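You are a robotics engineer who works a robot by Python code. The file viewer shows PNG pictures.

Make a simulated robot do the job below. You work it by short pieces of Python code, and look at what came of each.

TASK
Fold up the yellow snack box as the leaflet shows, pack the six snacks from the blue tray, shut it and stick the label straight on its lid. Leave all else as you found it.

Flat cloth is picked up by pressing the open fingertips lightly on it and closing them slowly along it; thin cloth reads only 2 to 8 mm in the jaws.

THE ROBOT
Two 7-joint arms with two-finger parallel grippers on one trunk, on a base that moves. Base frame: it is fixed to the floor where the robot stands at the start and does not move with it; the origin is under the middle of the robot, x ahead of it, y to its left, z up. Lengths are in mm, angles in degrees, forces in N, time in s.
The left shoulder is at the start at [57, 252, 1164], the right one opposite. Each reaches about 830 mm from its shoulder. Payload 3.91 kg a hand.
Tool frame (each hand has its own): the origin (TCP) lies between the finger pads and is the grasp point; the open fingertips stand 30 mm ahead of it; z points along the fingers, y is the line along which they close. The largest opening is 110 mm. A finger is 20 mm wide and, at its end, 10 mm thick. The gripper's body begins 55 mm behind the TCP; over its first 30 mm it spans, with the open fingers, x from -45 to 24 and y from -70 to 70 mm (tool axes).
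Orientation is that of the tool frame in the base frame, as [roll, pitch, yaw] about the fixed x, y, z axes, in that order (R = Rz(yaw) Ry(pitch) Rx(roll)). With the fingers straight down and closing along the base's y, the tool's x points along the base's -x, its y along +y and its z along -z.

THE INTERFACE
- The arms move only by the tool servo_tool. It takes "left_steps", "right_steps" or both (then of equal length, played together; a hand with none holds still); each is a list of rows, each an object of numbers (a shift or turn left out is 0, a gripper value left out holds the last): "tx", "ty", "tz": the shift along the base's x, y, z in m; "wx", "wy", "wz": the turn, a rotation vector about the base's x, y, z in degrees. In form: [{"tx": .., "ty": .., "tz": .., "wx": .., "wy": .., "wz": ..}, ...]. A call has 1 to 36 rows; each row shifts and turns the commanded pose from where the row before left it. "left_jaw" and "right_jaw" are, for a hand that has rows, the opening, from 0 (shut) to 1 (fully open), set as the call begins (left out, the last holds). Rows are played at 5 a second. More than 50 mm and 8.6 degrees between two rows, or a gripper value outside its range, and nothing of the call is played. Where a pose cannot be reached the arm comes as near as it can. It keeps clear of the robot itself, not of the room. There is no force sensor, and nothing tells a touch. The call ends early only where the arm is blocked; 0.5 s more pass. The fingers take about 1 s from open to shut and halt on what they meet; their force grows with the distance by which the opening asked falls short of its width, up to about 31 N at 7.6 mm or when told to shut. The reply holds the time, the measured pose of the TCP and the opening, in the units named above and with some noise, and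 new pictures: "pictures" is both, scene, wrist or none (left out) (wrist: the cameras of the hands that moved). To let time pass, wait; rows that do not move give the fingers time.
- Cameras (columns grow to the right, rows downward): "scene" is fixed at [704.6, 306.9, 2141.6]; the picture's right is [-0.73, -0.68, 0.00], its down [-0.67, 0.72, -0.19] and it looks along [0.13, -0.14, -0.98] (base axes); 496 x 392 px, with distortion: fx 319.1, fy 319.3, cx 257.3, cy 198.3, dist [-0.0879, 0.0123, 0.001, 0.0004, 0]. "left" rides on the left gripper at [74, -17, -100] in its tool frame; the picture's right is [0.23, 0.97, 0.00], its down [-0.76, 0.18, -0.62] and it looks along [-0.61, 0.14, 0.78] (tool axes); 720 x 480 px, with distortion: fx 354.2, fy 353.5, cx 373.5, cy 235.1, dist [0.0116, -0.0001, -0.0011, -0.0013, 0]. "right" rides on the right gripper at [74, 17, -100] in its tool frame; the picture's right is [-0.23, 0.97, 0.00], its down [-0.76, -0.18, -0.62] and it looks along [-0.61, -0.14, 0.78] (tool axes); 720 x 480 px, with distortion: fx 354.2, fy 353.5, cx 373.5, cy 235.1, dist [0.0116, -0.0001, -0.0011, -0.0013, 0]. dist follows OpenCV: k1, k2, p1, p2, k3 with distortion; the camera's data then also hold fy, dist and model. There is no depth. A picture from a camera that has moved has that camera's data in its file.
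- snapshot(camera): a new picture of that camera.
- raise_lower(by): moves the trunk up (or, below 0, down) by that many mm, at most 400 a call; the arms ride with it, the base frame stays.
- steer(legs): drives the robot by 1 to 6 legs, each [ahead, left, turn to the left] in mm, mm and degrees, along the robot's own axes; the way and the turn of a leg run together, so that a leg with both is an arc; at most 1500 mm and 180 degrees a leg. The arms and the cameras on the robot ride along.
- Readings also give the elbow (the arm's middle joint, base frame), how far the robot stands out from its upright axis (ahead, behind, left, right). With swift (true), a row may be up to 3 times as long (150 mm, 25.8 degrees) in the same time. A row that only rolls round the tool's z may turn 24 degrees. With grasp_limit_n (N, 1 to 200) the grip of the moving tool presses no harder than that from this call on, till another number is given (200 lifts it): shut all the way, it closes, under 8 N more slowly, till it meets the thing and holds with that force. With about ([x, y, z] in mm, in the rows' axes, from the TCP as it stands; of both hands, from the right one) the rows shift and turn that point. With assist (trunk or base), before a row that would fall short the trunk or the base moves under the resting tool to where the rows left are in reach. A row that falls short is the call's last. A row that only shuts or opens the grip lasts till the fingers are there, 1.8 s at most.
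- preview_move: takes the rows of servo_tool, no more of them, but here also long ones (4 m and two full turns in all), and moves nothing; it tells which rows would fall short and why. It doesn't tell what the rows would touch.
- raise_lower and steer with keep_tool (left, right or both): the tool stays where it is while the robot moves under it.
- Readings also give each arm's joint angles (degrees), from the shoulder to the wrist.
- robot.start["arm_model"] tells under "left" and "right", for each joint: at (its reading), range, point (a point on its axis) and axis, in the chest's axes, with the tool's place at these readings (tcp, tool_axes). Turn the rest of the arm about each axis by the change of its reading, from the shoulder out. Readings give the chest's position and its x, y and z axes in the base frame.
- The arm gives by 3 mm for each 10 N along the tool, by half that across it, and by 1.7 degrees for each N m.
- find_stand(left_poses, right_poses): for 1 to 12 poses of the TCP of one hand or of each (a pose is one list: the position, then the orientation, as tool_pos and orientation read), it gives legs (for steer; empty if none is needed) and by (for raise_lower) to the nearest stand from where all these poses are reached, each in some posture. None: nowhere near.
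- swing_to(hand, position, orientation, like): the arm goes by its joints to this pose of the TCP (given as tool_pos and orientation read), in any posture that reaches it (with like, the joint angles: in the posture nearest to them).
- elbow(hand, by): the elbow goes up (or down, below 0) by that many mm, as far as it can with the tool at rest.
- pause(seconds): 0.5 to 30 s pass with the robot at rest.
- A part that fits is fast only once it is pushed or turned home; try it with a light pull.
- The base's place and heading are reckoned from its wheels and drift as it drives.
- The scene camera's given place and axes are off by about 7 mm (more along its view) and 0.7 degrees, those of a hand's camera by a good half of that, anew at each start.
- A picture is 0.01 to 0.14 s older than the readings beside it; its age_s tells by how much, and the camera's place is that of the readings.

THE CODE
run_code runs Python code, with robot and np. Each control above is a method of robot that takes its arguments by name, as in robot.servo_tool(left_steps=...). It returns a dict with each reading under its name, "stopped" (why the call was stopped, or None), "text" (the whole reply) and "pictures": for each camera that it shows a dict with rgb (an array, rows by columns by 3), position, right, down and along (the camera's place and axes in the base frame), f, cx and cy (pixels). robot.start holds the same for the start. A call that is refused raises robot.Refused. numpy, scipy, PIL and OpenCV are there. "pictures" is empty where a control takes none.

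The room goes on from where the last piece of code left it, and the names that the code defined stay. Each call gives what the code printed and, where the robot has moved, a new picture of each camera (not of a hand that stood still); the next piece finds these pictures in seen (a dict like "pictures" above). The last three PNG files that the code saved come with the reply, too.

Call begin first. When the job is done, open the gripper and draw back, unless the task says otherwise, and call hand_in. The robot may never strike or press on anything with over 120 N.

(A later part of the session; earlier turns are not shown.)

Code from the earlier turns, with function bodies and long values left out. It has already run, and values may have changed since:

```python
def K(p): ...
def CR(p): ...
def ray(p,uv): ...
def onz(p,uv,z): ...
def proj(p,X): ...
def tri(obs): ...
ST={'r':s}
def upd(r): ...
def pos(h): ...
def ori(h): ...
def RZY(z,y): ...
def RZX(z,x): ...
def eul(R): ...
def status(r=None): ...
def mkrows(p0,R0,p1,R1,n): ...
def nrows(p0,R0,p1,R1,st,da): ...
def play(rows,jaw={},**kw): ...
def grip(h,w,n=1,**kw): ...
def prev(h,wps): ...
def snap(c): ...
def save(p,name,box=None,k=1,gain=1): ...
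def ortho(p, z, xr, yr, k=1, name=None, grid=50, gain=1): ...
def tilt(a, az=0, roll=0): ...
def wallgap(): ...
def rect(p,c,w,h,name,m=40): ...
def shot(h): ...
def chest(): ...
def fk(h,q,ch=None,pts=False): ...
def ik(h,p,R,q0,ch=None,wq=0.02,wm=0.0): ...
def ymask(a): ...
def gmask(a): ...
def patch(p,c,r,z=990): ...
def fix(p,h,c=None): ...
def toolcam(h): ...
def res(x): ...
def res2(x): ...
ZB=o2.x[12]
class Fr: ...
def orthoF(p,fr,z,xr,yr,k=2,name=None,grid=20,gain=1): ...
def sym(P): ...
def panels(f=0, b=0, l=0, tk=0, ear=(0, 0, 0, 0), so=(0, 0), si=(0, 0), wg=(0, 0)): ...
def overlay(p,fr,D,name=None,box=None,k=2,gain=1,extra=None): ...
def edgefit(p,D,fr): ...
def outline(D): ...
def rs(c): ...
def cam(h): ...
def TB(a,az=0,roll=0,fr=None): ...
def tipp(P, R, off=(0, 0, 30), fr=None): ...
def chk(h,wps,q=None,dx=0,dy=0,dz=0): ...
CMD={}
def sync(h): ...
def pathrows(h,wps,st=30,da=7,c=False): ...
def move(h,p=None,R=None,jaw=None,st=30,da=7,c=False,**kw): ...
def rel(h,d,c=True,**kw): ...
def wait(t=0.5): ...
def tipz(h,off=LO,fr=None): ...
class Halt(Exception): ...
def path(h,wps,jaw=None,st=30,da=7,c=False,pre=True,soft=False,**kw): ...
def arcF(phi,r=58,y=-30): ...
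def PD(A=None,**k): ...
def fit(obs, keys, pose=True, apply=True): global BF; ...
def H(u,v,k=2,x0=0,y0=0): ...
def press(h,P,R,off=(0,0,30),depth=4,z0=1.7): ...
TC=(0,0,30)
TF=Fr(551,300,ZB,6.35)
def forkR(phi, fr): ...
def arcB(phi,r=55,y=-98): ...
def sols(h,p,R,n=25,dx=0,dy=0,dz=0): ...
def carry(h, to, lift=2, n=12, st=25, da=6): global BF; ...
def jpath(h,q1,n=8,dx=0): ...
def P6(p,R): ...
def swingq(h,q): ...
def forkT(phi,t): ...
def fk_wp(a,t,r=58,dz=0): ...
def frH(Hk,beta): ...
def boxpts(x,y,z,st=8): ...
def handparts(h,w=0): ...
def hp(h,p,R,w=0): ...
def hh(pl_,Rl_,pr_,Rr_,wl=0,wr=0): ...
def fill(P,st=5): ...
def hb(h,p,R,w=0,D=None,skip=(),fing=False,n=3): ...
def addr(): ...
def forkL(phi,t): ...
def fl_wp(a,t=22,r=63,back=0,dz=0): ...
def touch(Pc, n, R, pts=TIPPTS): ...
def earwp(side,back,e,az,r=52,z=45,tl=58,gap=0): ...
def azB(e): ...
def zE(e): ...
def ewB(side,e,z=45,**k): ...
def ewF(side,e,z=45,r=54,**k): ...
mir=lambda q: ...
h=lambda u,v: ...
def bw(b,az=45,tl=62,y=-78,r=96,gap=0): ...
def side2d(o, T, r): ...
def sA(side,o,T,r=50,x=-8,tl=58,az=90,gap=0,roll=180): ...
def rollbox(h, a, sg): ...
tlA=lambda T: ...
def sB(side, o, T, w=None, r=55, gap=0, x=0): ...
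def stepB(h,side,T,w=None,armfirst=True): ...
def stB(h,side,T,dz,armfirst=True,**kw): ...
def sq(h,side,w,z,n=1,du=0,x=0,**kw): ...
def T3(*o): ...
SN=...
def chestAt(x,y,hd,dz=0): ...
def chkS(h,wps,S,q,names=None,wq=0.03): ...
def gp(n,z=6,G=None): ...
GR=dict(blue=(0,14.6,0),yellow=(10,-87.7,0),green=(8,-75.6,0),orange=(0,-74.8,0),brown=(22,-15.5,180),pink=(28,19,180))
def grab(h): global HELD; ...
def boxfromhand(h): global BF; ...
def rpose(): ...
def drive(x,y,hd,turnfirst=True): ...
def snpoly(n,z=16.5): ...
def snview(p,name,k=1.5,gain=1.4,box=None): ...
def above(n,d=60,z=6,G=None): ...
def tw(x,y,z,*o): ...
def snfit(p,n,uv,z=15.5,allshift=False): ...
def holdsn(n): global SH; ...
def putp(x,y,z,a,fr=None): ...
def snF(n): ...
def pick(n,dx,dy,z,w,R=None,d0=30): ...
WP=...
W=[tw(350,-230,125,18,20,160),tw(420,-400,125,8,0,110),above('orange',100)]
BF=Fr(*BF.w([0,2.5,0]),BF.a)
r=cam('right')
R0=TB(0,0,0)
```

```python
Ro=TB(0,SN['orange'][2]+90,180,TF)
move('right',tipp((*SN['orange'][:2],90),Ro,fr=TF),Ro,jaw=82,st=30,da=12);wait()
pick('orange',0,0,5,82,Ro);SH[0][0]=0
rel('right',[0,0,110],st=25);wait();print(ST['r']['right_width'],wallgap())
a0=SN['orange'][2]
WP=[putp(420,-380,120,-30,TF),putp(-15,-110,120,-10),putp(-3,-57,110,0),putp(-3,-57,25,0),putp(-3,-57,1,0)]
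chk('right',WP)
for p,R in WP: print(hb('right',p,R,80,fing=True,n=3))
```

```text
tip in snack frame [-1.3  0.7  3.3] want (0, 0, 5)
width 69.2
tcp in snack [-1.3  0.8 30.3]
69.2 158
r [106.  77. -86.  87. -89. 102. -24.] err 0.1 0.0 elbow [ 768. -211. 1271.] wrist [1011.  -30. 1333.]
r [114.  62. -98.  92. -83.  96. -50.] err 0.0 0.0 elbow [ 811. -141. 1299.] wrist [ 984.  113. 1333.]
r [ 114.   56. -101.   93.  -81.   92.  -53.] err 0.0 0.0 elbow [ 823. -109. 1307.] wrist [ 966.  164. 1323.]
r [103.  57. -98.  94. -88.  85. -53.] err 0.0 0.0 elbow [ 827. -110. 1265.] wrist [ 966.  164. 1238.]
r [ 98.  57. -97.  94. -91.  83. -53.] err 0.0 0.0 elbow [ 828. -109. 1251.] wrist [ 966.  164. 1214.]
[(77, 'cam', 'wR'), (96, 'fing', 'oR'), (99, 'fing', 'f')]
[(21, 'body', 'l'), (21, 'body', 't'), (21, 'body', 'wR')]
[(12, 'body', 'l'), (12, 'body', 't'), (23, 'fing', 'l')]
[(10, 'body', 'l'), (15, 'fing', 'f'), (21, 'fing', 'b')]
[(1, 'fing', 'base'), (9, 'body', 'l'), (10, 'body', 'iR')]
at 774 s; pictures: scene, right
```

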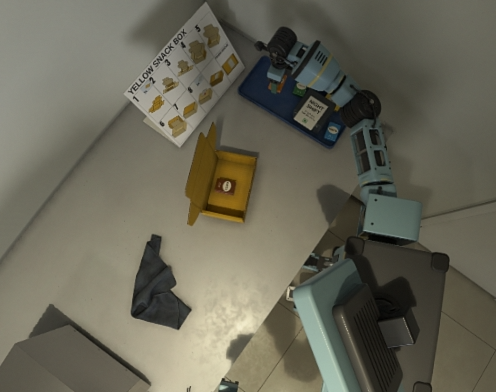

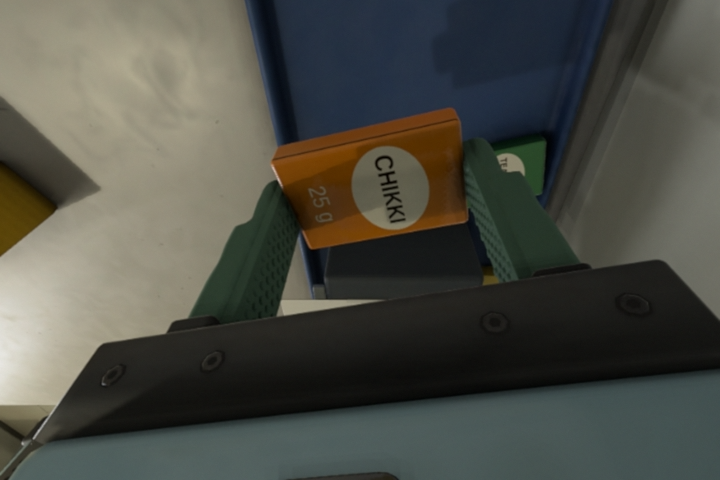

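```python
r=cam('right')
def intool(p,uv,ax,val,hd='right'):
    R=ori(hd);o=R.inv().apply(p['position']-pos(hd));d=R.inv().apply(ray(p,uv)[0]);return o+d*(val-o[ax])/d[ax]
for uv in [(273,158),(460,119),(277,146),(455,108)]: print(intool(r,uv,0,22.8).round(1))
save(r,'a.png',(250,90,510,260),4,1.4)
WP=[putp(420,-380,120,-30,TF),putp(-25,-110,120,-10),putp(-12,-57,110,0),putp(-6,-57,30,0)]
path('right',WP[:3],st=35);wait();sync('right');path('right',WP[3:],st=18);wait()
r=cam('right');overlay(r,BF,PD(),'b.png',None,1.5,1.2);print(tipz('right',TC))
```

```text
[ 22.8 -31.7  22.7]
[22.8 37.1 20.5]
[ 22.8 -32.6  33.6]
[22.8 37.2 31.2]
[ -4.1 -59.7  32.1]
at 781 s; pictures: scene, right, a.png, b.png
```

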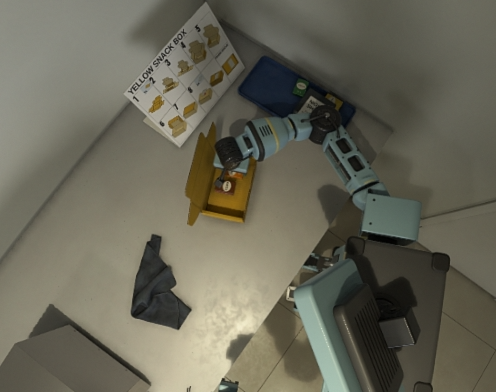

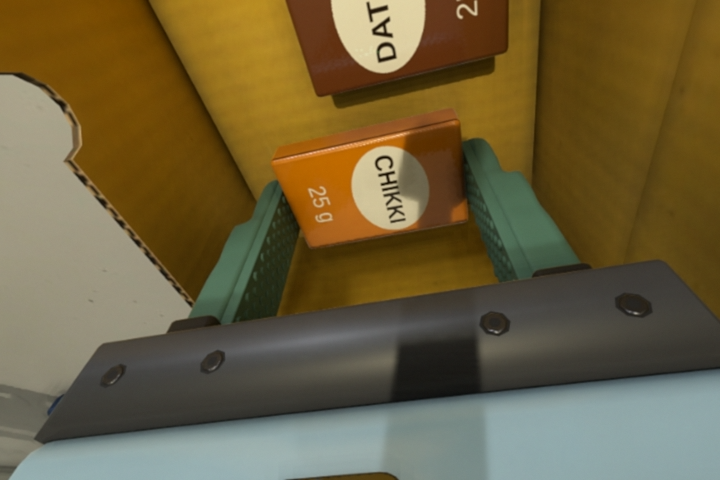

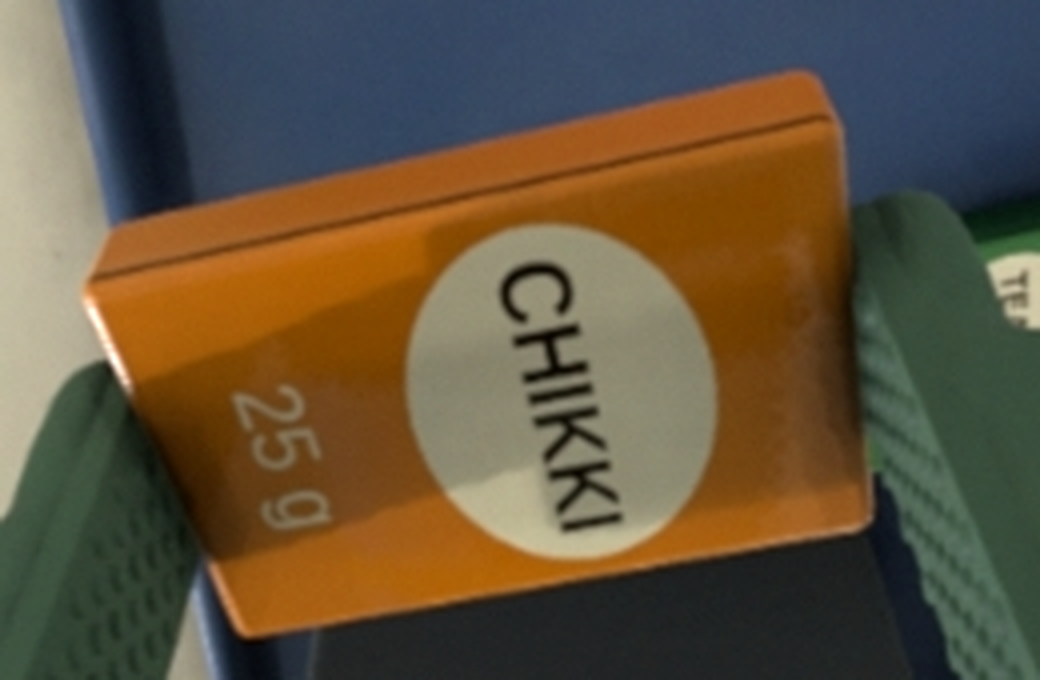

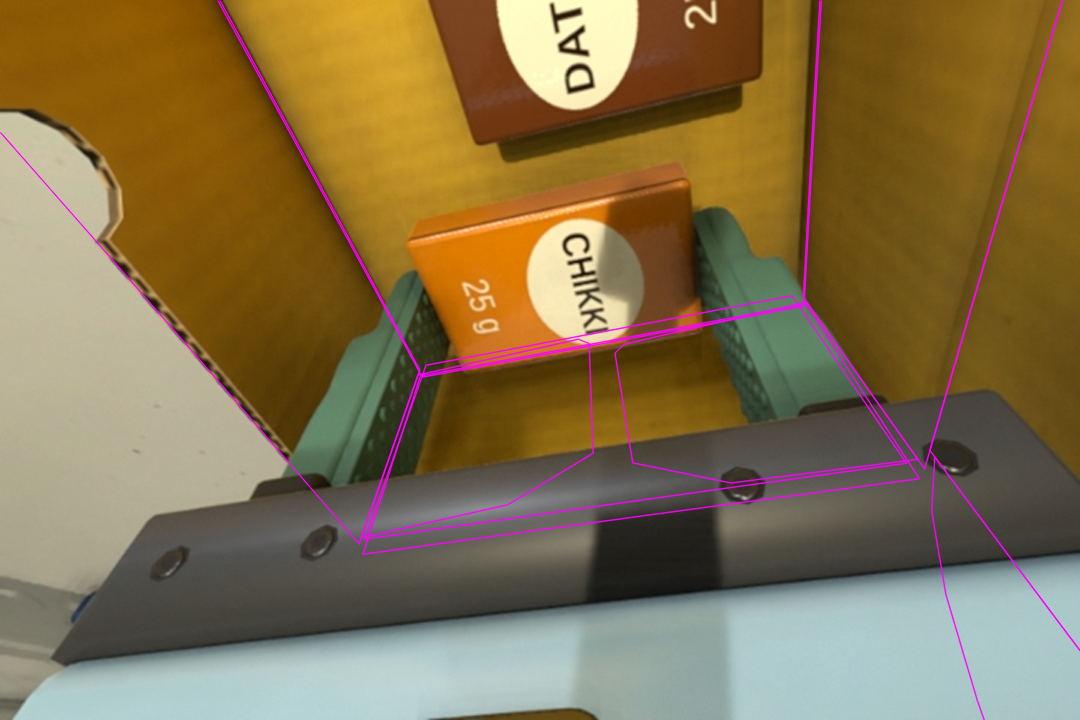

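```python
def putdown(x,y,ztip,w,a=0,up=115,xu=None):
    R=CMD['right'][1];off=BF.l(putp(x,y,0,a)[0]+R.apply(TC));t=np.r_[off[:2],ztip]
    sync('right');move('right',tipp(t+[0,0,8],R),R,c=True,st=12);wait();sync('right')
    move('right',tipp(t,R),R,c=True,st=4);wait();print('tip',tipz('right',TC),'want',t)
    grip('right',w);wait()
    path('right',[(tipp(t+[0,0,40],R),R),(tipp((t[0]-10 if xu is None else xu,t[1],up),R),R)],c=True,st=25)
putdown(-5,-57,3.5,80)
r=cam('right');overlay(r,BF,PD(),'a.png',None,1,1.2)
GR['green']=(5,SN['green'][2],0)
W=[tw(360,-260,125,0,-70,0),tw(410,-420,125,3,-75,0),above('green',100)]
q=chk('right',W+[gp('green')])
for p,R in W: print(hb('right',p,R,56,fing=True,n=1))
path('right',W[:2],jaw=56,st=35);print(wallgap());path('right',W[2:],st=35);wait();print(wallgap())
r=cam('right');snview(r,'b.png',gain=1.6)
```

```text
tip [ -3.9 -56.2   4.2] want [ -5.1 -56.3   3.5]
r [111.  71. -92. 105. -83.  99. -50.] err 0.1 0.0 elbow [ 787. -183. 1287.] wrist [ 938.   81. 1337.]
r [110.  81. -90.  89. -91. 103. -72.] err 0.1 0.0 elbow [ 750. -230. 1273.] wrist [1001.  -61. 1337.]
r [  92.   91.  -72.   70.  -99.  100. -102.] err 0.1 0.0 elbow [ 709. -265. 1263.] wrist [1012. -242. 1317.]
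r [  70.   91.  -70.   68.  -92.   82. -102.] err 0.0 0.0 elbow [ 709. -265. 1255.] wrist [1015. -250. 1218.]
[(48, 'fing', 'iR')]
[(122, 'cam', 'wR')]
[(263, 'cam', 'wR')]
143
111
at 792 s; pictures: scene, right, a.png, b.png
```

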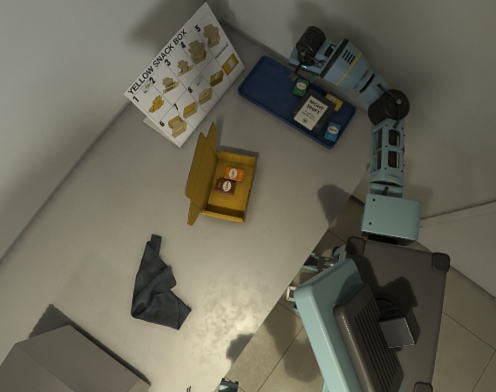

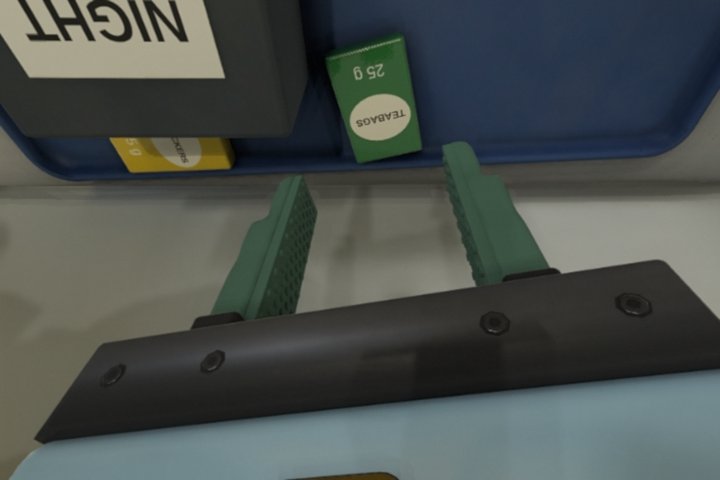

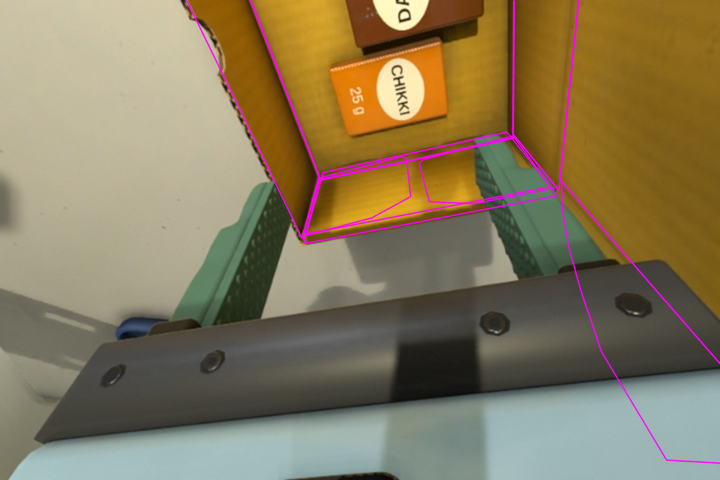

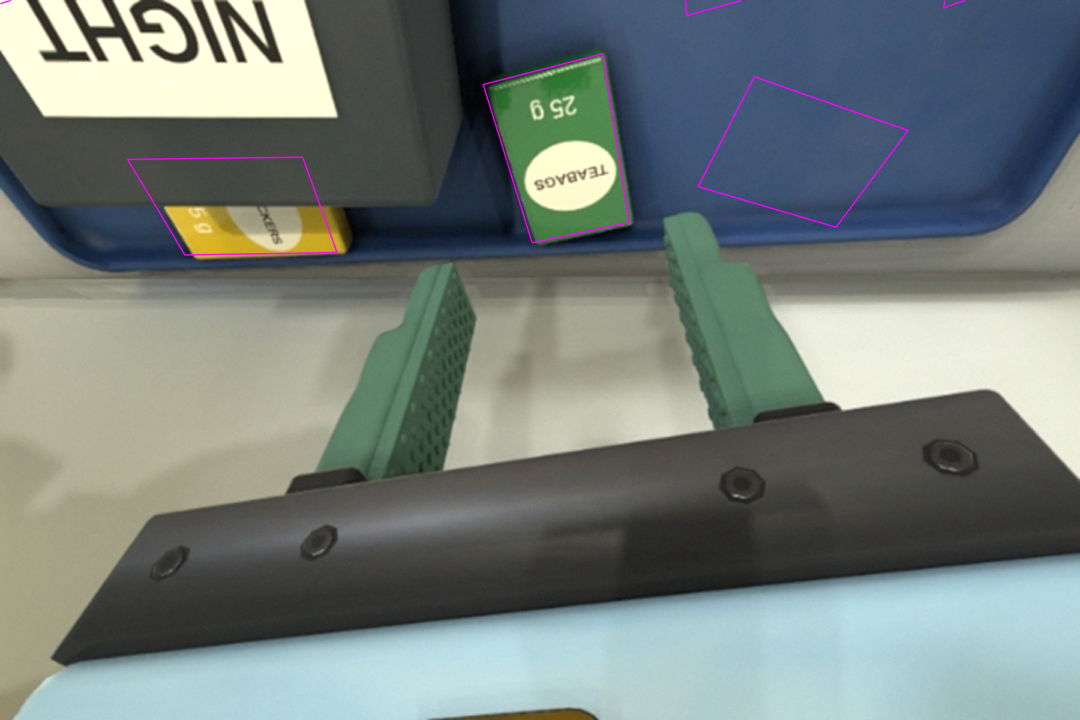

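```python
GR['green']=(2,SN['green'][2],0)
pick('green',0,1,5,56,d0=60);SH[0][1]=0
rel('right',[0,0,115],st=25);wait();print(ST['r']['right_width'],wallgap())
WP=[putp(410,-420,125,-55,TF),putp(-15,-120,120,-25),putp(-5,-58,110,0),putp(-5,-58,45,0)]
chk('right',WP)
for p,R in WP: print(hb('right',p,R,52,fing=True,n=3))
path('right',WP[:3],st=35);wait();sync('right');path('right',WP[3:],st=18);wait()
r=cam('right');overlay(r,BF,PD(),'b.png',None,1.5,1.4);print(tipz('right',TC))
```

```text
tip in snack frame [-0.5  1.5  3.7] want (0, 1, 5)
width 44.0
tcp in snack [-1.2  1.5 31. ]
44.0 116
r [102.  82. -80.  89. -92. 103. -92.] err 0.1 0.0 elbow [ 749. -231. 1267.] wrist [1000.  -66. 1338.]
r [ 112.   64.  -95.   93.  -85.   95. -126.] err 0.1 0.0 elbow [ 807. -149. 1295.] wrist [ 981.  103. 1333.]
r [ 112.   58.  -98.   96.  -83.   92. -143.] err 0.1 0.0 elbow [ 820. -118. 1302.] wrist [ 958.  157. 1323.]
r [ 104.   58.  -97.   97.  -89.   86. -142.] err 0.0 0.0 elbow [ 823. -119. 1272.] wrist [ 958.  157. 1258.]
[(129, 'body', 'wR'), (155, 'cam', 'wR'), (156, 'fing', 'oR')]
[(44, 'fing', 'iR'), (45, 'body', 'l'), (46, 'body', 't')]
[(36, 'fing', 'iR'), (39, 'fing', 'oR'), (42, 'body', 'l')]
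[(6, 'fing', 'iR'), (7, 'fing', 'eFR'), (12, 'fing', 'oR')]
[ -6.3 -56.7  45.3]
at 807 s; pictures: scene, right, b.png
```

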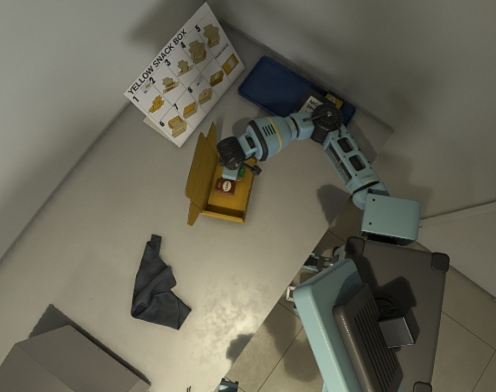

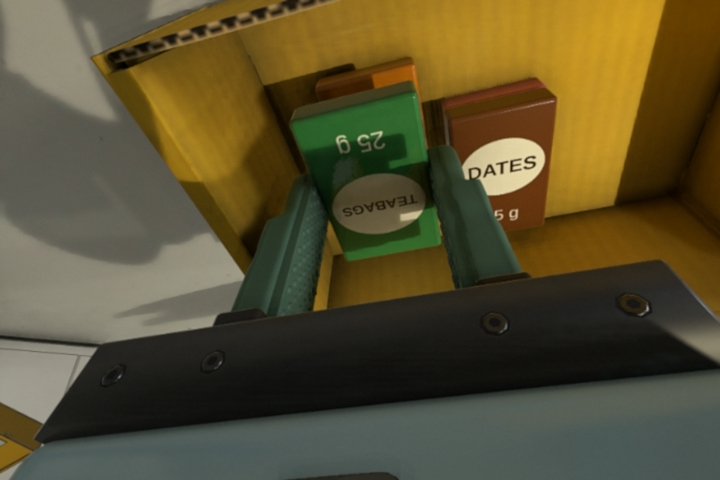

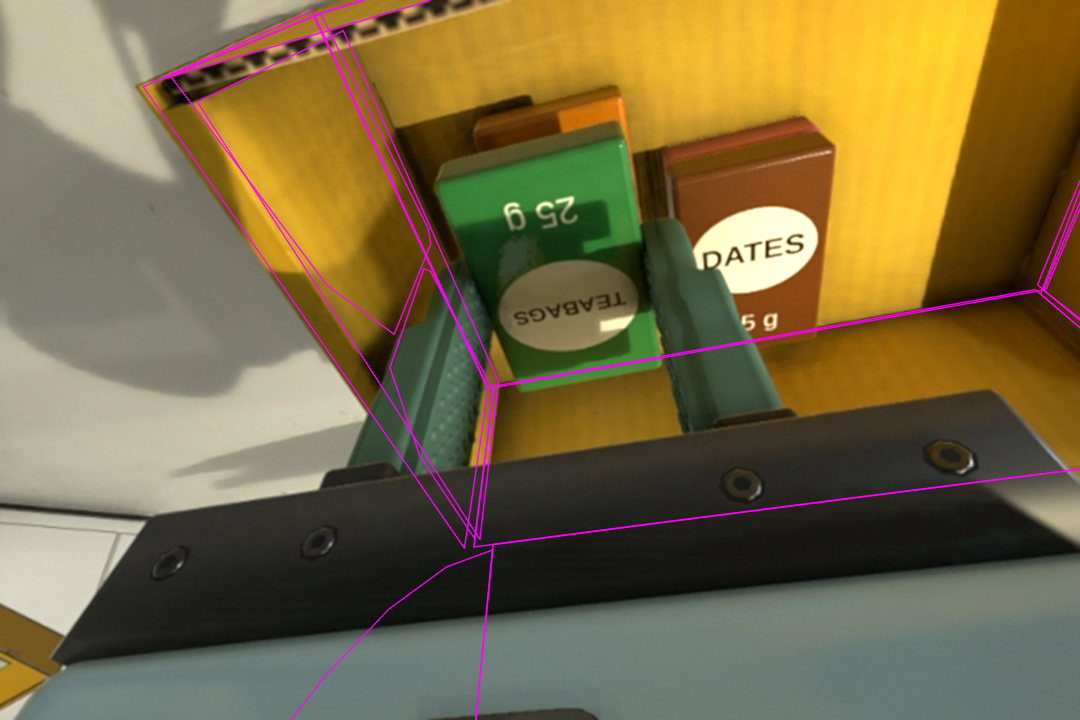

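```python
putdown(-5,-57,16,51,up=125,xu=-15)
r=cam('right');overlay(r,BF,PD(),'a.png',None,1,1.3)
drive(-290,-40,25.2)
GR['blue']=(0,SN['blue'][2]+90,180)
W=[tw(300,-280,135,0,-40,0),tw(260,-420,135,0,-110,0),above('blue',120)]
q=chk('right',W+[gp('blue')]+[above('yellow',110),gp('yellow')])
for p,R in W: print(hb('right',p,R,82,fing=True,n=1))
```

```text
tip [ -5.8 -56.4  17. ] want [ -5.3 -57.   16. ]
stopped None robot [-288.7  -42.8   25. ] gap 270
r [112.  70. -93.  92. -85. 100. -92.] err 0.1 0.0 elbow [ 679. -172. 1290.] wrist [ 880.   55. 1347.]
r [100.  89. -77.  96. -88. 105. -37.] err 0.1 0.0 elbow [ 607. -251. 1265.] wrist [ 856.  -89. 1347.]
r [ 50. 115. -48.  96. -72.  84.  -2.] err 0.0 0.0 elbow [ 511. -285. 1360.] wrist [ 811. -214. 1338.]
r [ 39. 111. -59.  97. -73.  63.  -2.] err 0.0 0.0 elbow [ 538. -278. 1348.] wrist [ 811. -214. 1218.]
r [ 15. 113. -29.  73. -71.  77. -92.] err 0.0 0.0 elbow [ 576. -246. 1376.] wrist [ 880. -250. 1323.]
r [  7. 105. -31.  70. -73.  65. -93.] err 0.0 0.0 elbow [ 596. -250. 1327.] wrist [ 883. -269. 1215.]
[(59, 'fing', 'f')]
[(180, 'fing', 'oR')]
[(278, 'fing', 'oR')]
at 815 s; pictures: scene, right, left, a.png
```

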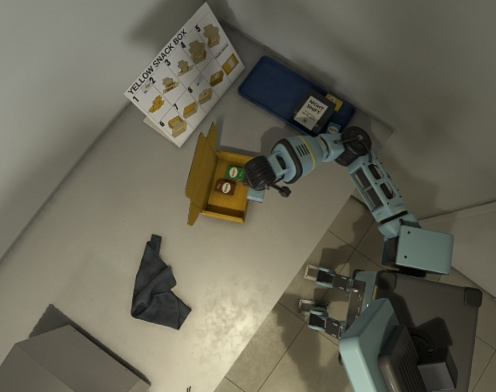

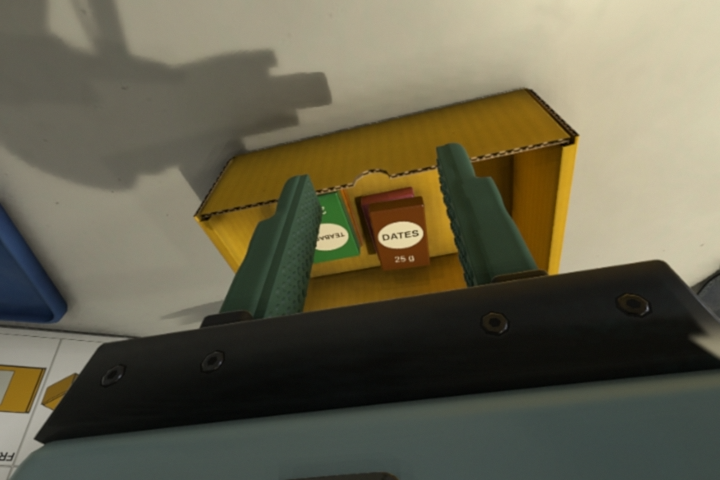

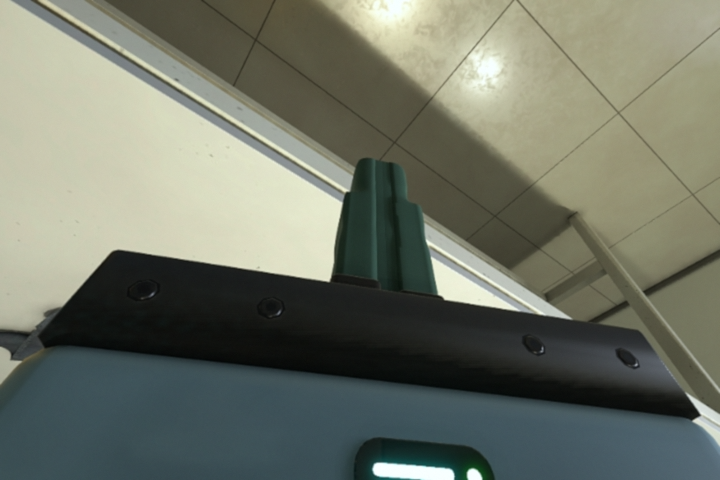

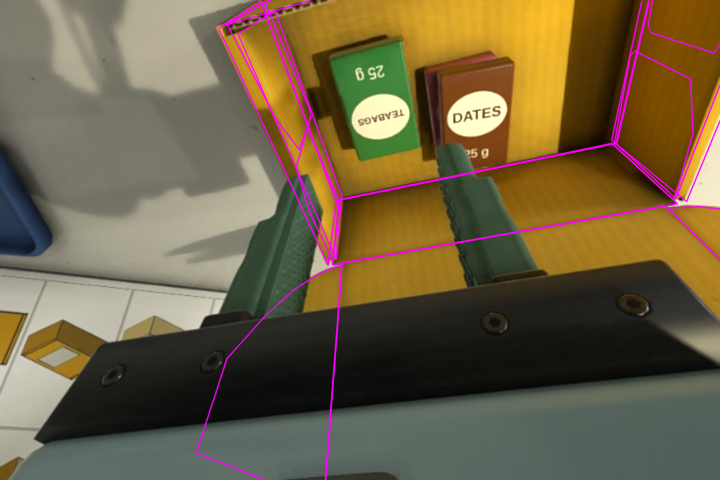

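```python
drive(-232,-12,10,turnfirst=False)
W=[tw(250,-440,135,0,-115,0),above('blue',120)]
q=chk('right',W+[gp('blue')]+[above('yellow',110),gp('yellow')])
path('right',W,jaw=82,st=30,da=8);wait();print(wallgap())
r=cam('right');snview(r,'b.png',gain=1.5);status()
```

```text
stopped None robot [-236.3  -12.    10.3] gap 211
r [109.  78. -87.  95. -86. 103. -37.] err 0.1 0.0 elbow [ 584. -253. 1277.] wrist [ 848. -110. 1347.]
r [ 94.  90. -72.  93. -89. 104.  -1.] err 0.1 0.0 elbow [ 520. -288. 1263.] wrist [ 810. -214. 1338.]
r [ 70.  92. -69.  95. -90.  83.  -1.] err 0.0 0.0 elbow [ 514. -290. 1257.] wrist [ 810. -214. 1218.]
r [ 104.   79.  -85.   70. -103.  100.  -93.] err 0.1 0.0 elbow [ 577. -259. 1268.] wrist [ 880. -250. 1323.]
r [  89.   79.  -85.   67. -100.   84.  -94.] err 0.0 0.0 elbow [ 576. -259. 1243.] wrist [ 883. -269. 1215.]
106
left [539.4, 658.8, 1189.8] [-179.7, 0.3, -162.9] w 0.1 q [106.5, 69.0, -74.5, 125.0, 105.9, -106.5, 59.1] el [301.7, 833.1, 1282.6]
right [809.7, -216.4, 1147.9] [180.0, -0.2, 20.9] w 82.3 q [88.6, 90.3, -66.0, 93.4, -89.1, 103.9, -1.1] el [518.9, -291.9, 1260.2]
stopped None base [317.5, 261.9, 16.6] chest [306.8, 258.8, 1258.4] t 823.0
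at 823 s; pictures: scene, right, left, b.png
```

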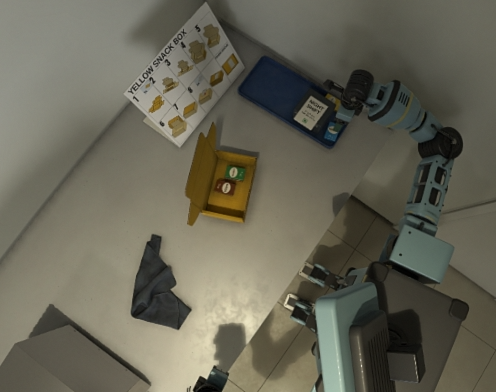

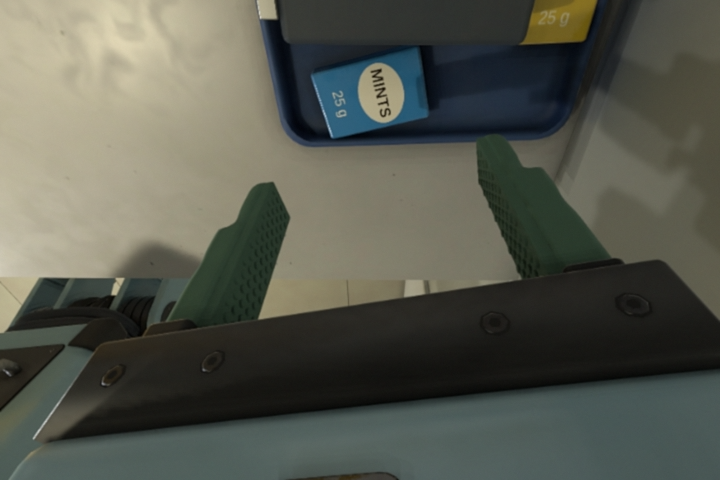

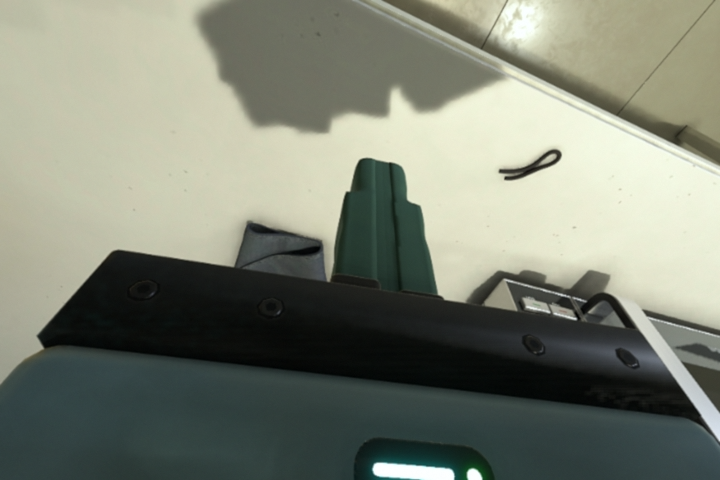

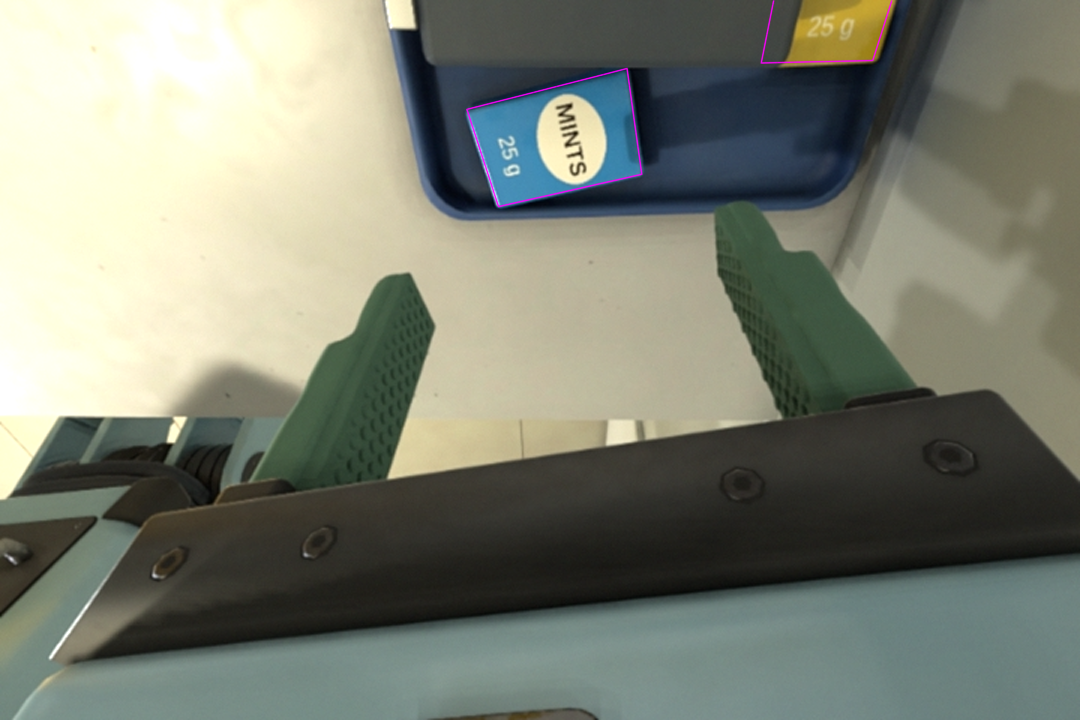

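```python
pick('blue',1.5,4,5,79,d0=70);SH[0][0]=0
rel('right',[0,0,120],st=25);wait();print(ST['r']['right_width'],wallgap())
WP=[putp(250,-400,130,-50,TF),putp(300,-220,130,5,TF),putp(-20,55,120,0),putp(-8,58,100,0),putp(-6,58,35,0)]
chk('right',WP)
for p,R in WP: print(hb('right',p,R,80,fing=True,n=3))
path('right',WP[:3],st=35);wait();sync('right')
r=cam('right');overlay(r,BF,PD(),'b.png',None,1.5,1.2);print(tipz('right',TC))
```

```text
tip in snack frame [1.4 4.  4. ] want (1.5, 4, 5)
width 69.4
tcp in snack [ 1.5  4.  31.2]
69.4 109
r [110.  74. -89.  98. -85. 101.  -5.] err 0.1 0.0 elbow [ 600. -242. 1280.] wrist [ 846.  -68. 1344.]
r [ 116.   48. -100.   91.  -78.   93.  -43.] err 0.0 0.0 elbow [ 688. -128. 1323.] wrist [ 873.  118. 1344.]
r [ 114.   26. -102.   73.  -75.   89.  -59.] err 0.0 0.0 elbow [ 721.   -5. 1332.] wrist [ 891.  253. 1334.]
r [ 112.   24. -102.   70.  -76.   88.  -61.] err 0.0 0.0 elbow [ 725.    7. 1320.] wrist [ 899.  262. 1314.]
r [ 104.   24. -101.   70.  -82.   83.  -60.] err 0.0 0.0 elbow [ 730.    8. 1280.] wrist [ 901.  263. 1249.]
[(165, 'fing', 'oR'), (166, 'fing', 'eFR'), (166, 'fing', 'f')]
[(55, 'fing', 'f'), (63, 'fing', 'iR'), (67, 'fing', 'oR')]
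[(29, 'body', 'l'), (29, 'body', 't'), (36, 'body', 'wL')]
[(17, 'body', 'l'), (17, 'body', 't'), (24, 'body', 'wL')]
[(12, 'fing', 'f'), (13, 'body', 'l'), (22, 'body', 'wL')]
[-19.3  57.3 119.8]
at 838 s; pictures: scene, right, b.png
```

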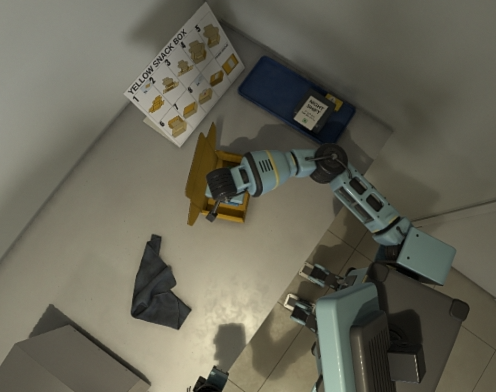

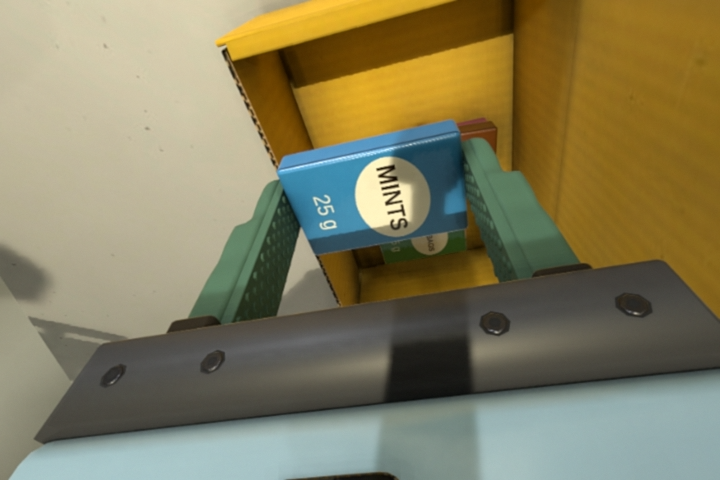

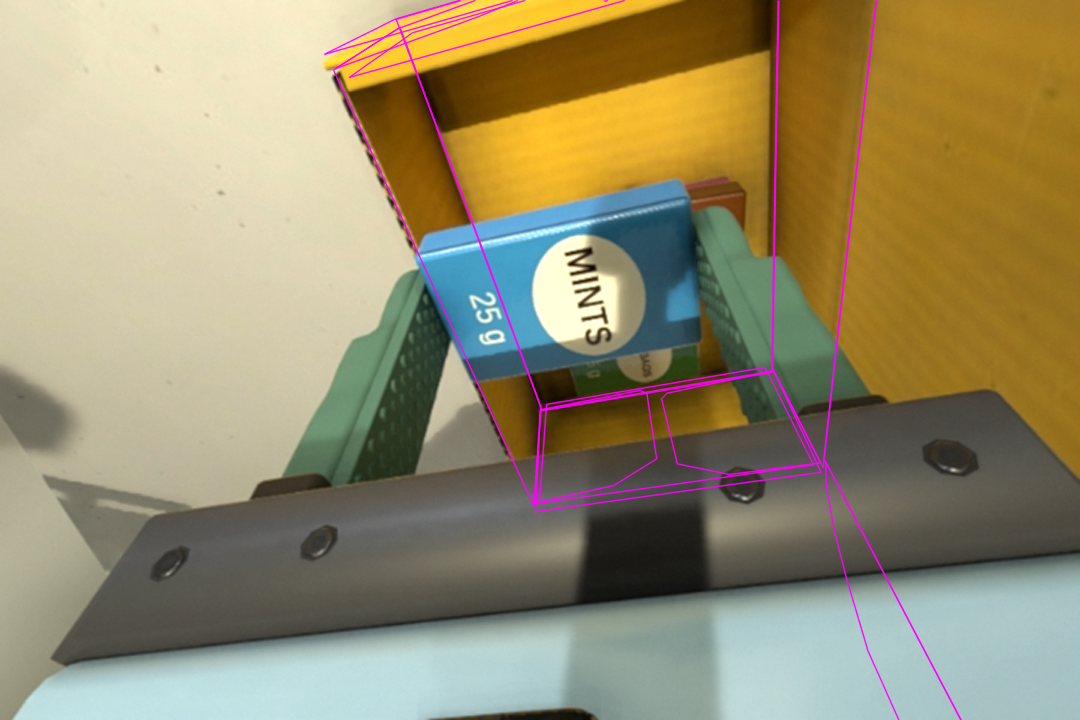

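```python
WP=[putp(-8,56,100,0),putp(-7,56,35,0)]
path('right',WP,st=20);wait()
putdown(-7,56,3.5,79,up=125,xu=-15)
r=cam('right');overlay(r,BF,PD(),'a.png',None,1,1.3)
GR['yellow']=(10,SN['yellow'][2]-90,0)
W=[tw(300,-220,135,0,-75,0),tw(275,-450,135,6,-87,0),above('yellow',115)]
q=chk('right',W+[gp('yellow')])
path('right',W[:2],jaw=82,st=35);print(wallgap());path('right',W[2:],st=30);wait();print(wallgap())
r=cam('right');snview(r,'b.png',gain=1.6)
```

```text
tip [-7.5 61.5  3. ] want [-7.1 60.   3.5]
r [ 116.   48. -100.   90.  -79.   93.  -53.] err 0.0 0.0 elbow [ 686. -130. 1323.] wrist [ 874.  115. 1347.]
r [118.  73. -99.  90. -90. 102. -67.] err 0.1 0.0 elbow [ 602. -238. 1294.] wrist [ 870.  -94. 1346.]
r [ 112.   79.  -93.   70. -101.  100.  -93.] err 0.1 0.0 elbow [ 576. -258. 1276.] wrist [ 880. -250. 1328.]
r [ 91.  79. -88.  66. -99.  84. -94.] err 0.0 0.0 elbow [ 576. -259. 1245.] wrist [ 883. -269. 1215.]
151
130
at 852 s; pictures: scene, right, a.png, b.png
```

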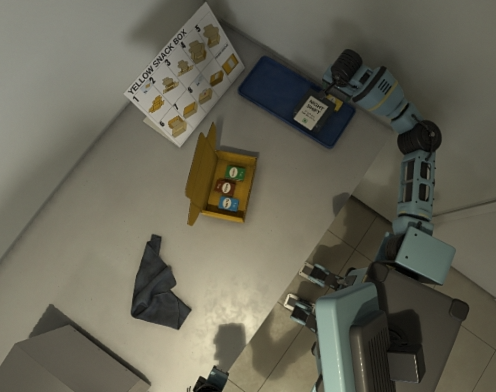

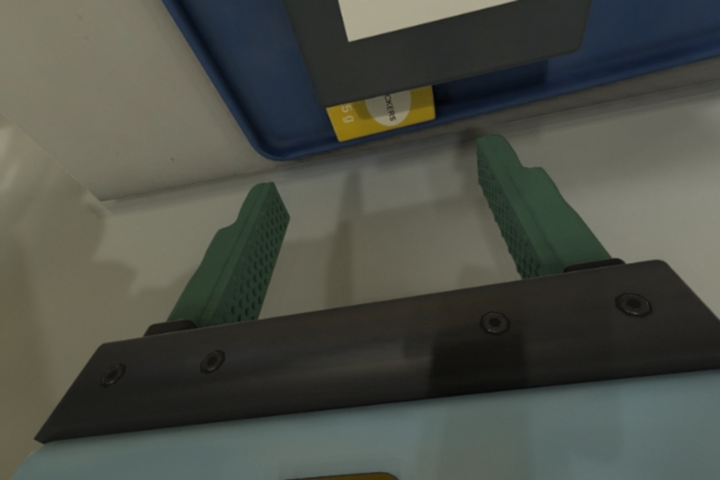

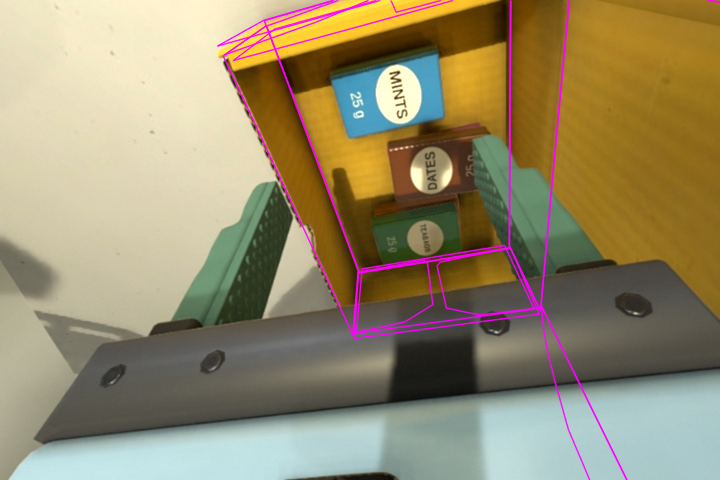

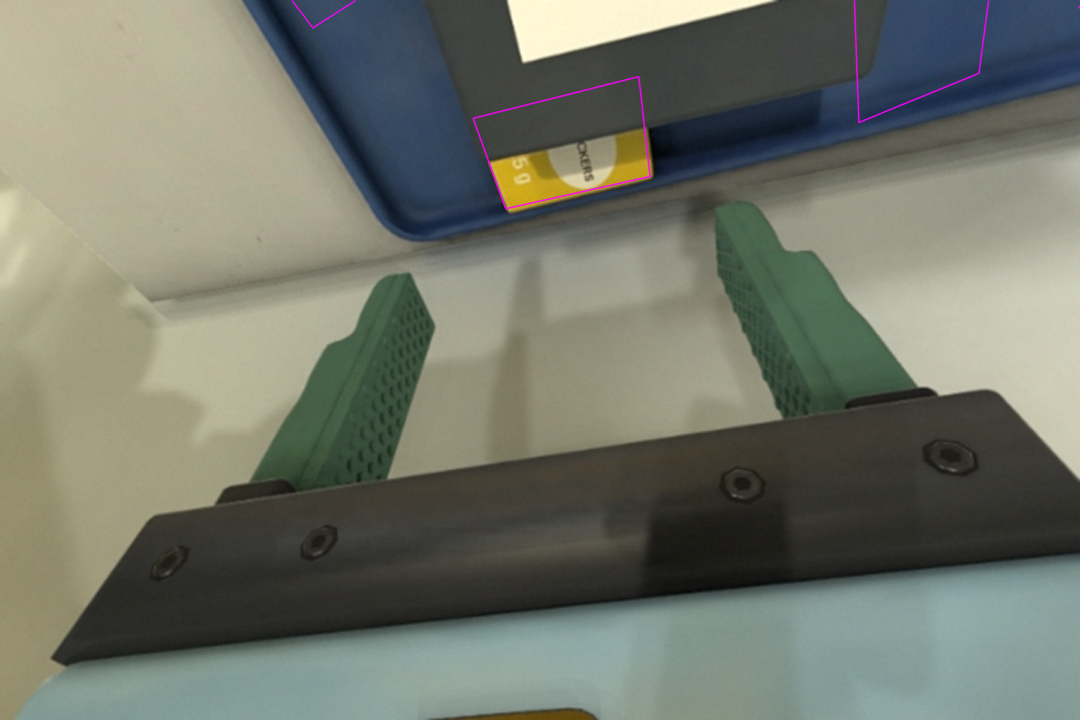

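```python
for uv in [(490,160),(865,78)]: print(TF.l(onz(r,h(*uv),ZB+78.5)))
for uv in [(200,292),(900,152)]: print('table edge',TF.l(onz(r,h(*uv),990)))
pick('yellow',0,1,6.5,82,d0=60);SH[0][0]=0
move('right',pos('right')-ori('right').apply([0,0,125]),None,st=20);wait();print(ST['r']['right_width'],wallgap())
WP=[putp(275,-440,135,5,TF),putp(300,-220,130,15,TF),putp(-20,55,120,0),putp(-8,56,100,0),putp(-7,56,45,0),putp(-7,56,14,0)]
chk('right',WP)
for p,R in WP: print(hb('right',p,R,80,fing=True,n=3))
```

```text
[ 248.5 -607.    78.5]
[ 359.  -605.    78.5]
table edge [  46.6 -694.1   -2.5]
table edge [ 425.3 -685.8   -2.5]
tip in snack frame [1.2 3.6 5.4] want (0, 1, 6.5)
width 69.4
tcp in snack [ 1.1  8.8 31.9]
69.2 133
r [117.  71. -98.  93. -93. 104. -64.] err 0.1 0.0 elbow [ 610. -232. 1294.] wrist [ 865.  -65. 1346.]
r [ 120.   44. -106.   92.  -82.   95.  -49.] err 0.0 0.0 elbow [ 692. -107. 1343.] wrist [ 858.  154. 1341.]
r [ 117.   22. -107.   74.  -80.   91.  -56.] err 0.0 0.0 elbow [ 718.   17. 1346.] wrist [ 870.  286. 1331.]
r [ 114.   20. -107.   71.  -81.   90.  -57.] err 0.0 0.0 elbow [ 722.   28. 1333.] wrist [ 880.  293. 1311.]
r [ 108.   21. -106.   72.  -86.   87.  -55.] err 0.0 0.0 elbow [ 728.   28. 1299.] wrist [ 881.  293. 1256.]
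r [ 104.   21. -105.   71.  -89.   85.  -55.] err 0.0 0.0 elbow [ 730.   29. 1278.] wrist [ 881.  293. 1225.]
[(173, 'cam', 'oR'), (173, 'fing', 'oR'), (175, 'cam', 'f')]
[(56, 'fing', 'f'), (71, 'fing', 'iR'), (75, 'fing', 'oR')]
[(29, 'body', 'l'), (30, 'body', 't'), (30, 'body', 'wL')]
[(17, 'body', 'l'), (17, 'body', 'wL'), (18, 'body', 't')]
[(11, 'fing', 'f'), (14, 'body', 'l'), (15, 'body', 'wL')]
[(11, 'fing', 'f'), (14, 'body', 'l'), (14, 'body', 'wL')]
at 861 s; pictures: scene, right
```

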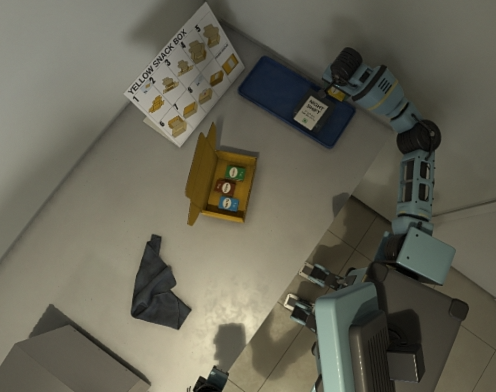

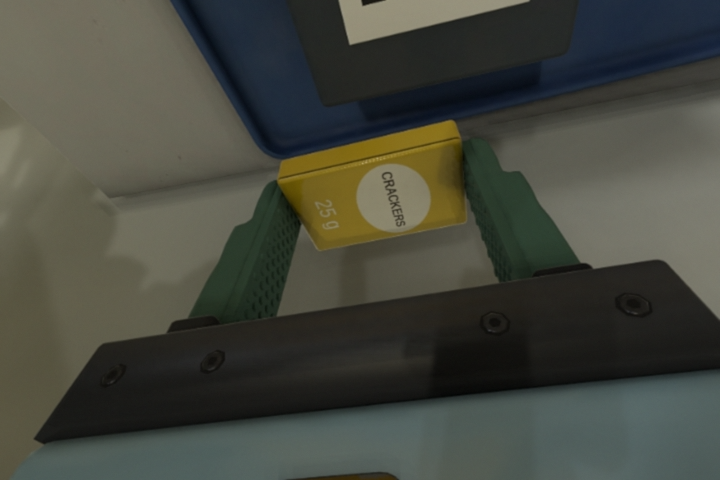

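```python
path('right',WP[:3],st=35);wait();sync('right');path('right',WP[3:5],st=20);wait()
putdown(-7,56,17.5,79,up=125,xu=-15)
r=cam('right');overlay(r,BF,PD(),'a.png',None,1.5,1.3)
grip('right',30,grasp_limit_n=200)
# leaflet, front-on
print(TF.l(pos('right')))
```

```text
tip [-6.7 61.2 17.5] want [-7.  59.5 17.5]
[332.5 -76.7 153.1]
at 874 s; pictures: scene, right, a.png
```

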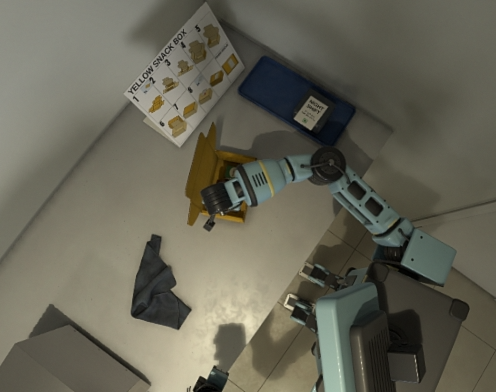

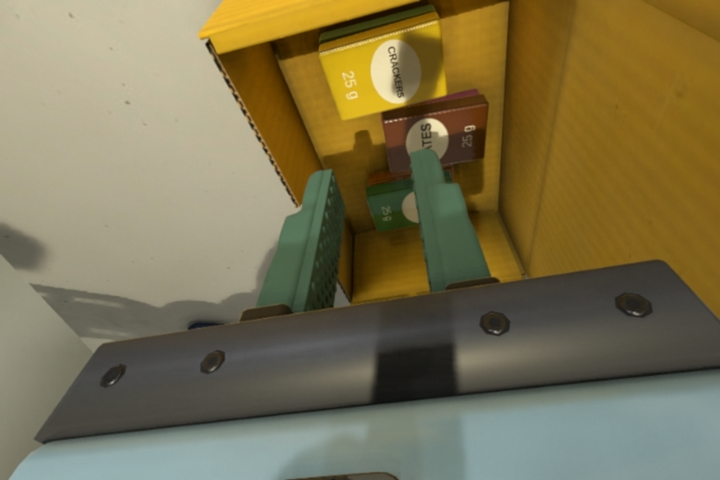

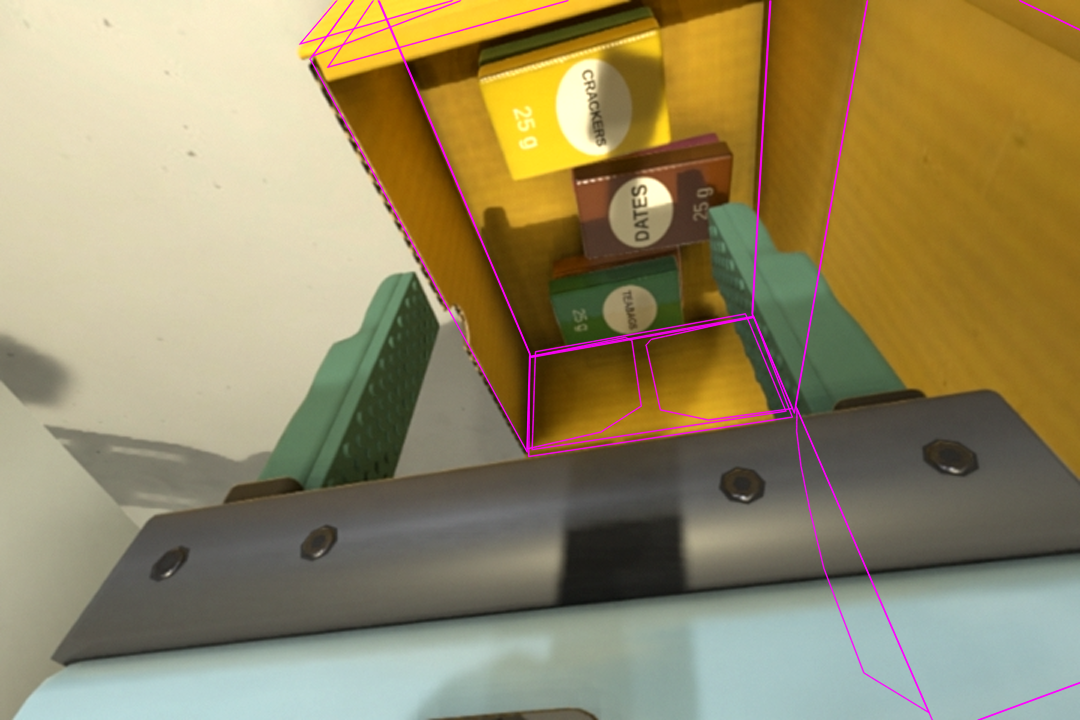

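```python
Rp=TB(20,90,180)
path('right',[(tipp((-76.5,-20-27,110),Rp),Rp)],jaw=16,st=30);wait()
r=cam('right');overlay(r,BF,PD(),'a.png',None,1,1.2)
path('right',[(tipp((-76.5,-20,34),Rp),Rp)],st=22)
grip('right',0);wait();sync('right');print(ST['r']['right_width'],tipz('right',TC));grab('right')
carry('right',Fr(*TF.w([235,-10,0]),TF.a+10.3),lift=0.5,n=8,st=14);wait();boxfromhand('right')
r=cam('right');overlay(r,BF,PD(),'b.png',None,1,1.2)
```

```text
2.8 [-75.5 -20.5  34.5]
box [236.9 -10.1   0.2] [10.1 -0.2 -0. ]
at 883 s; pictures: scene, right, a.png, b.png
```

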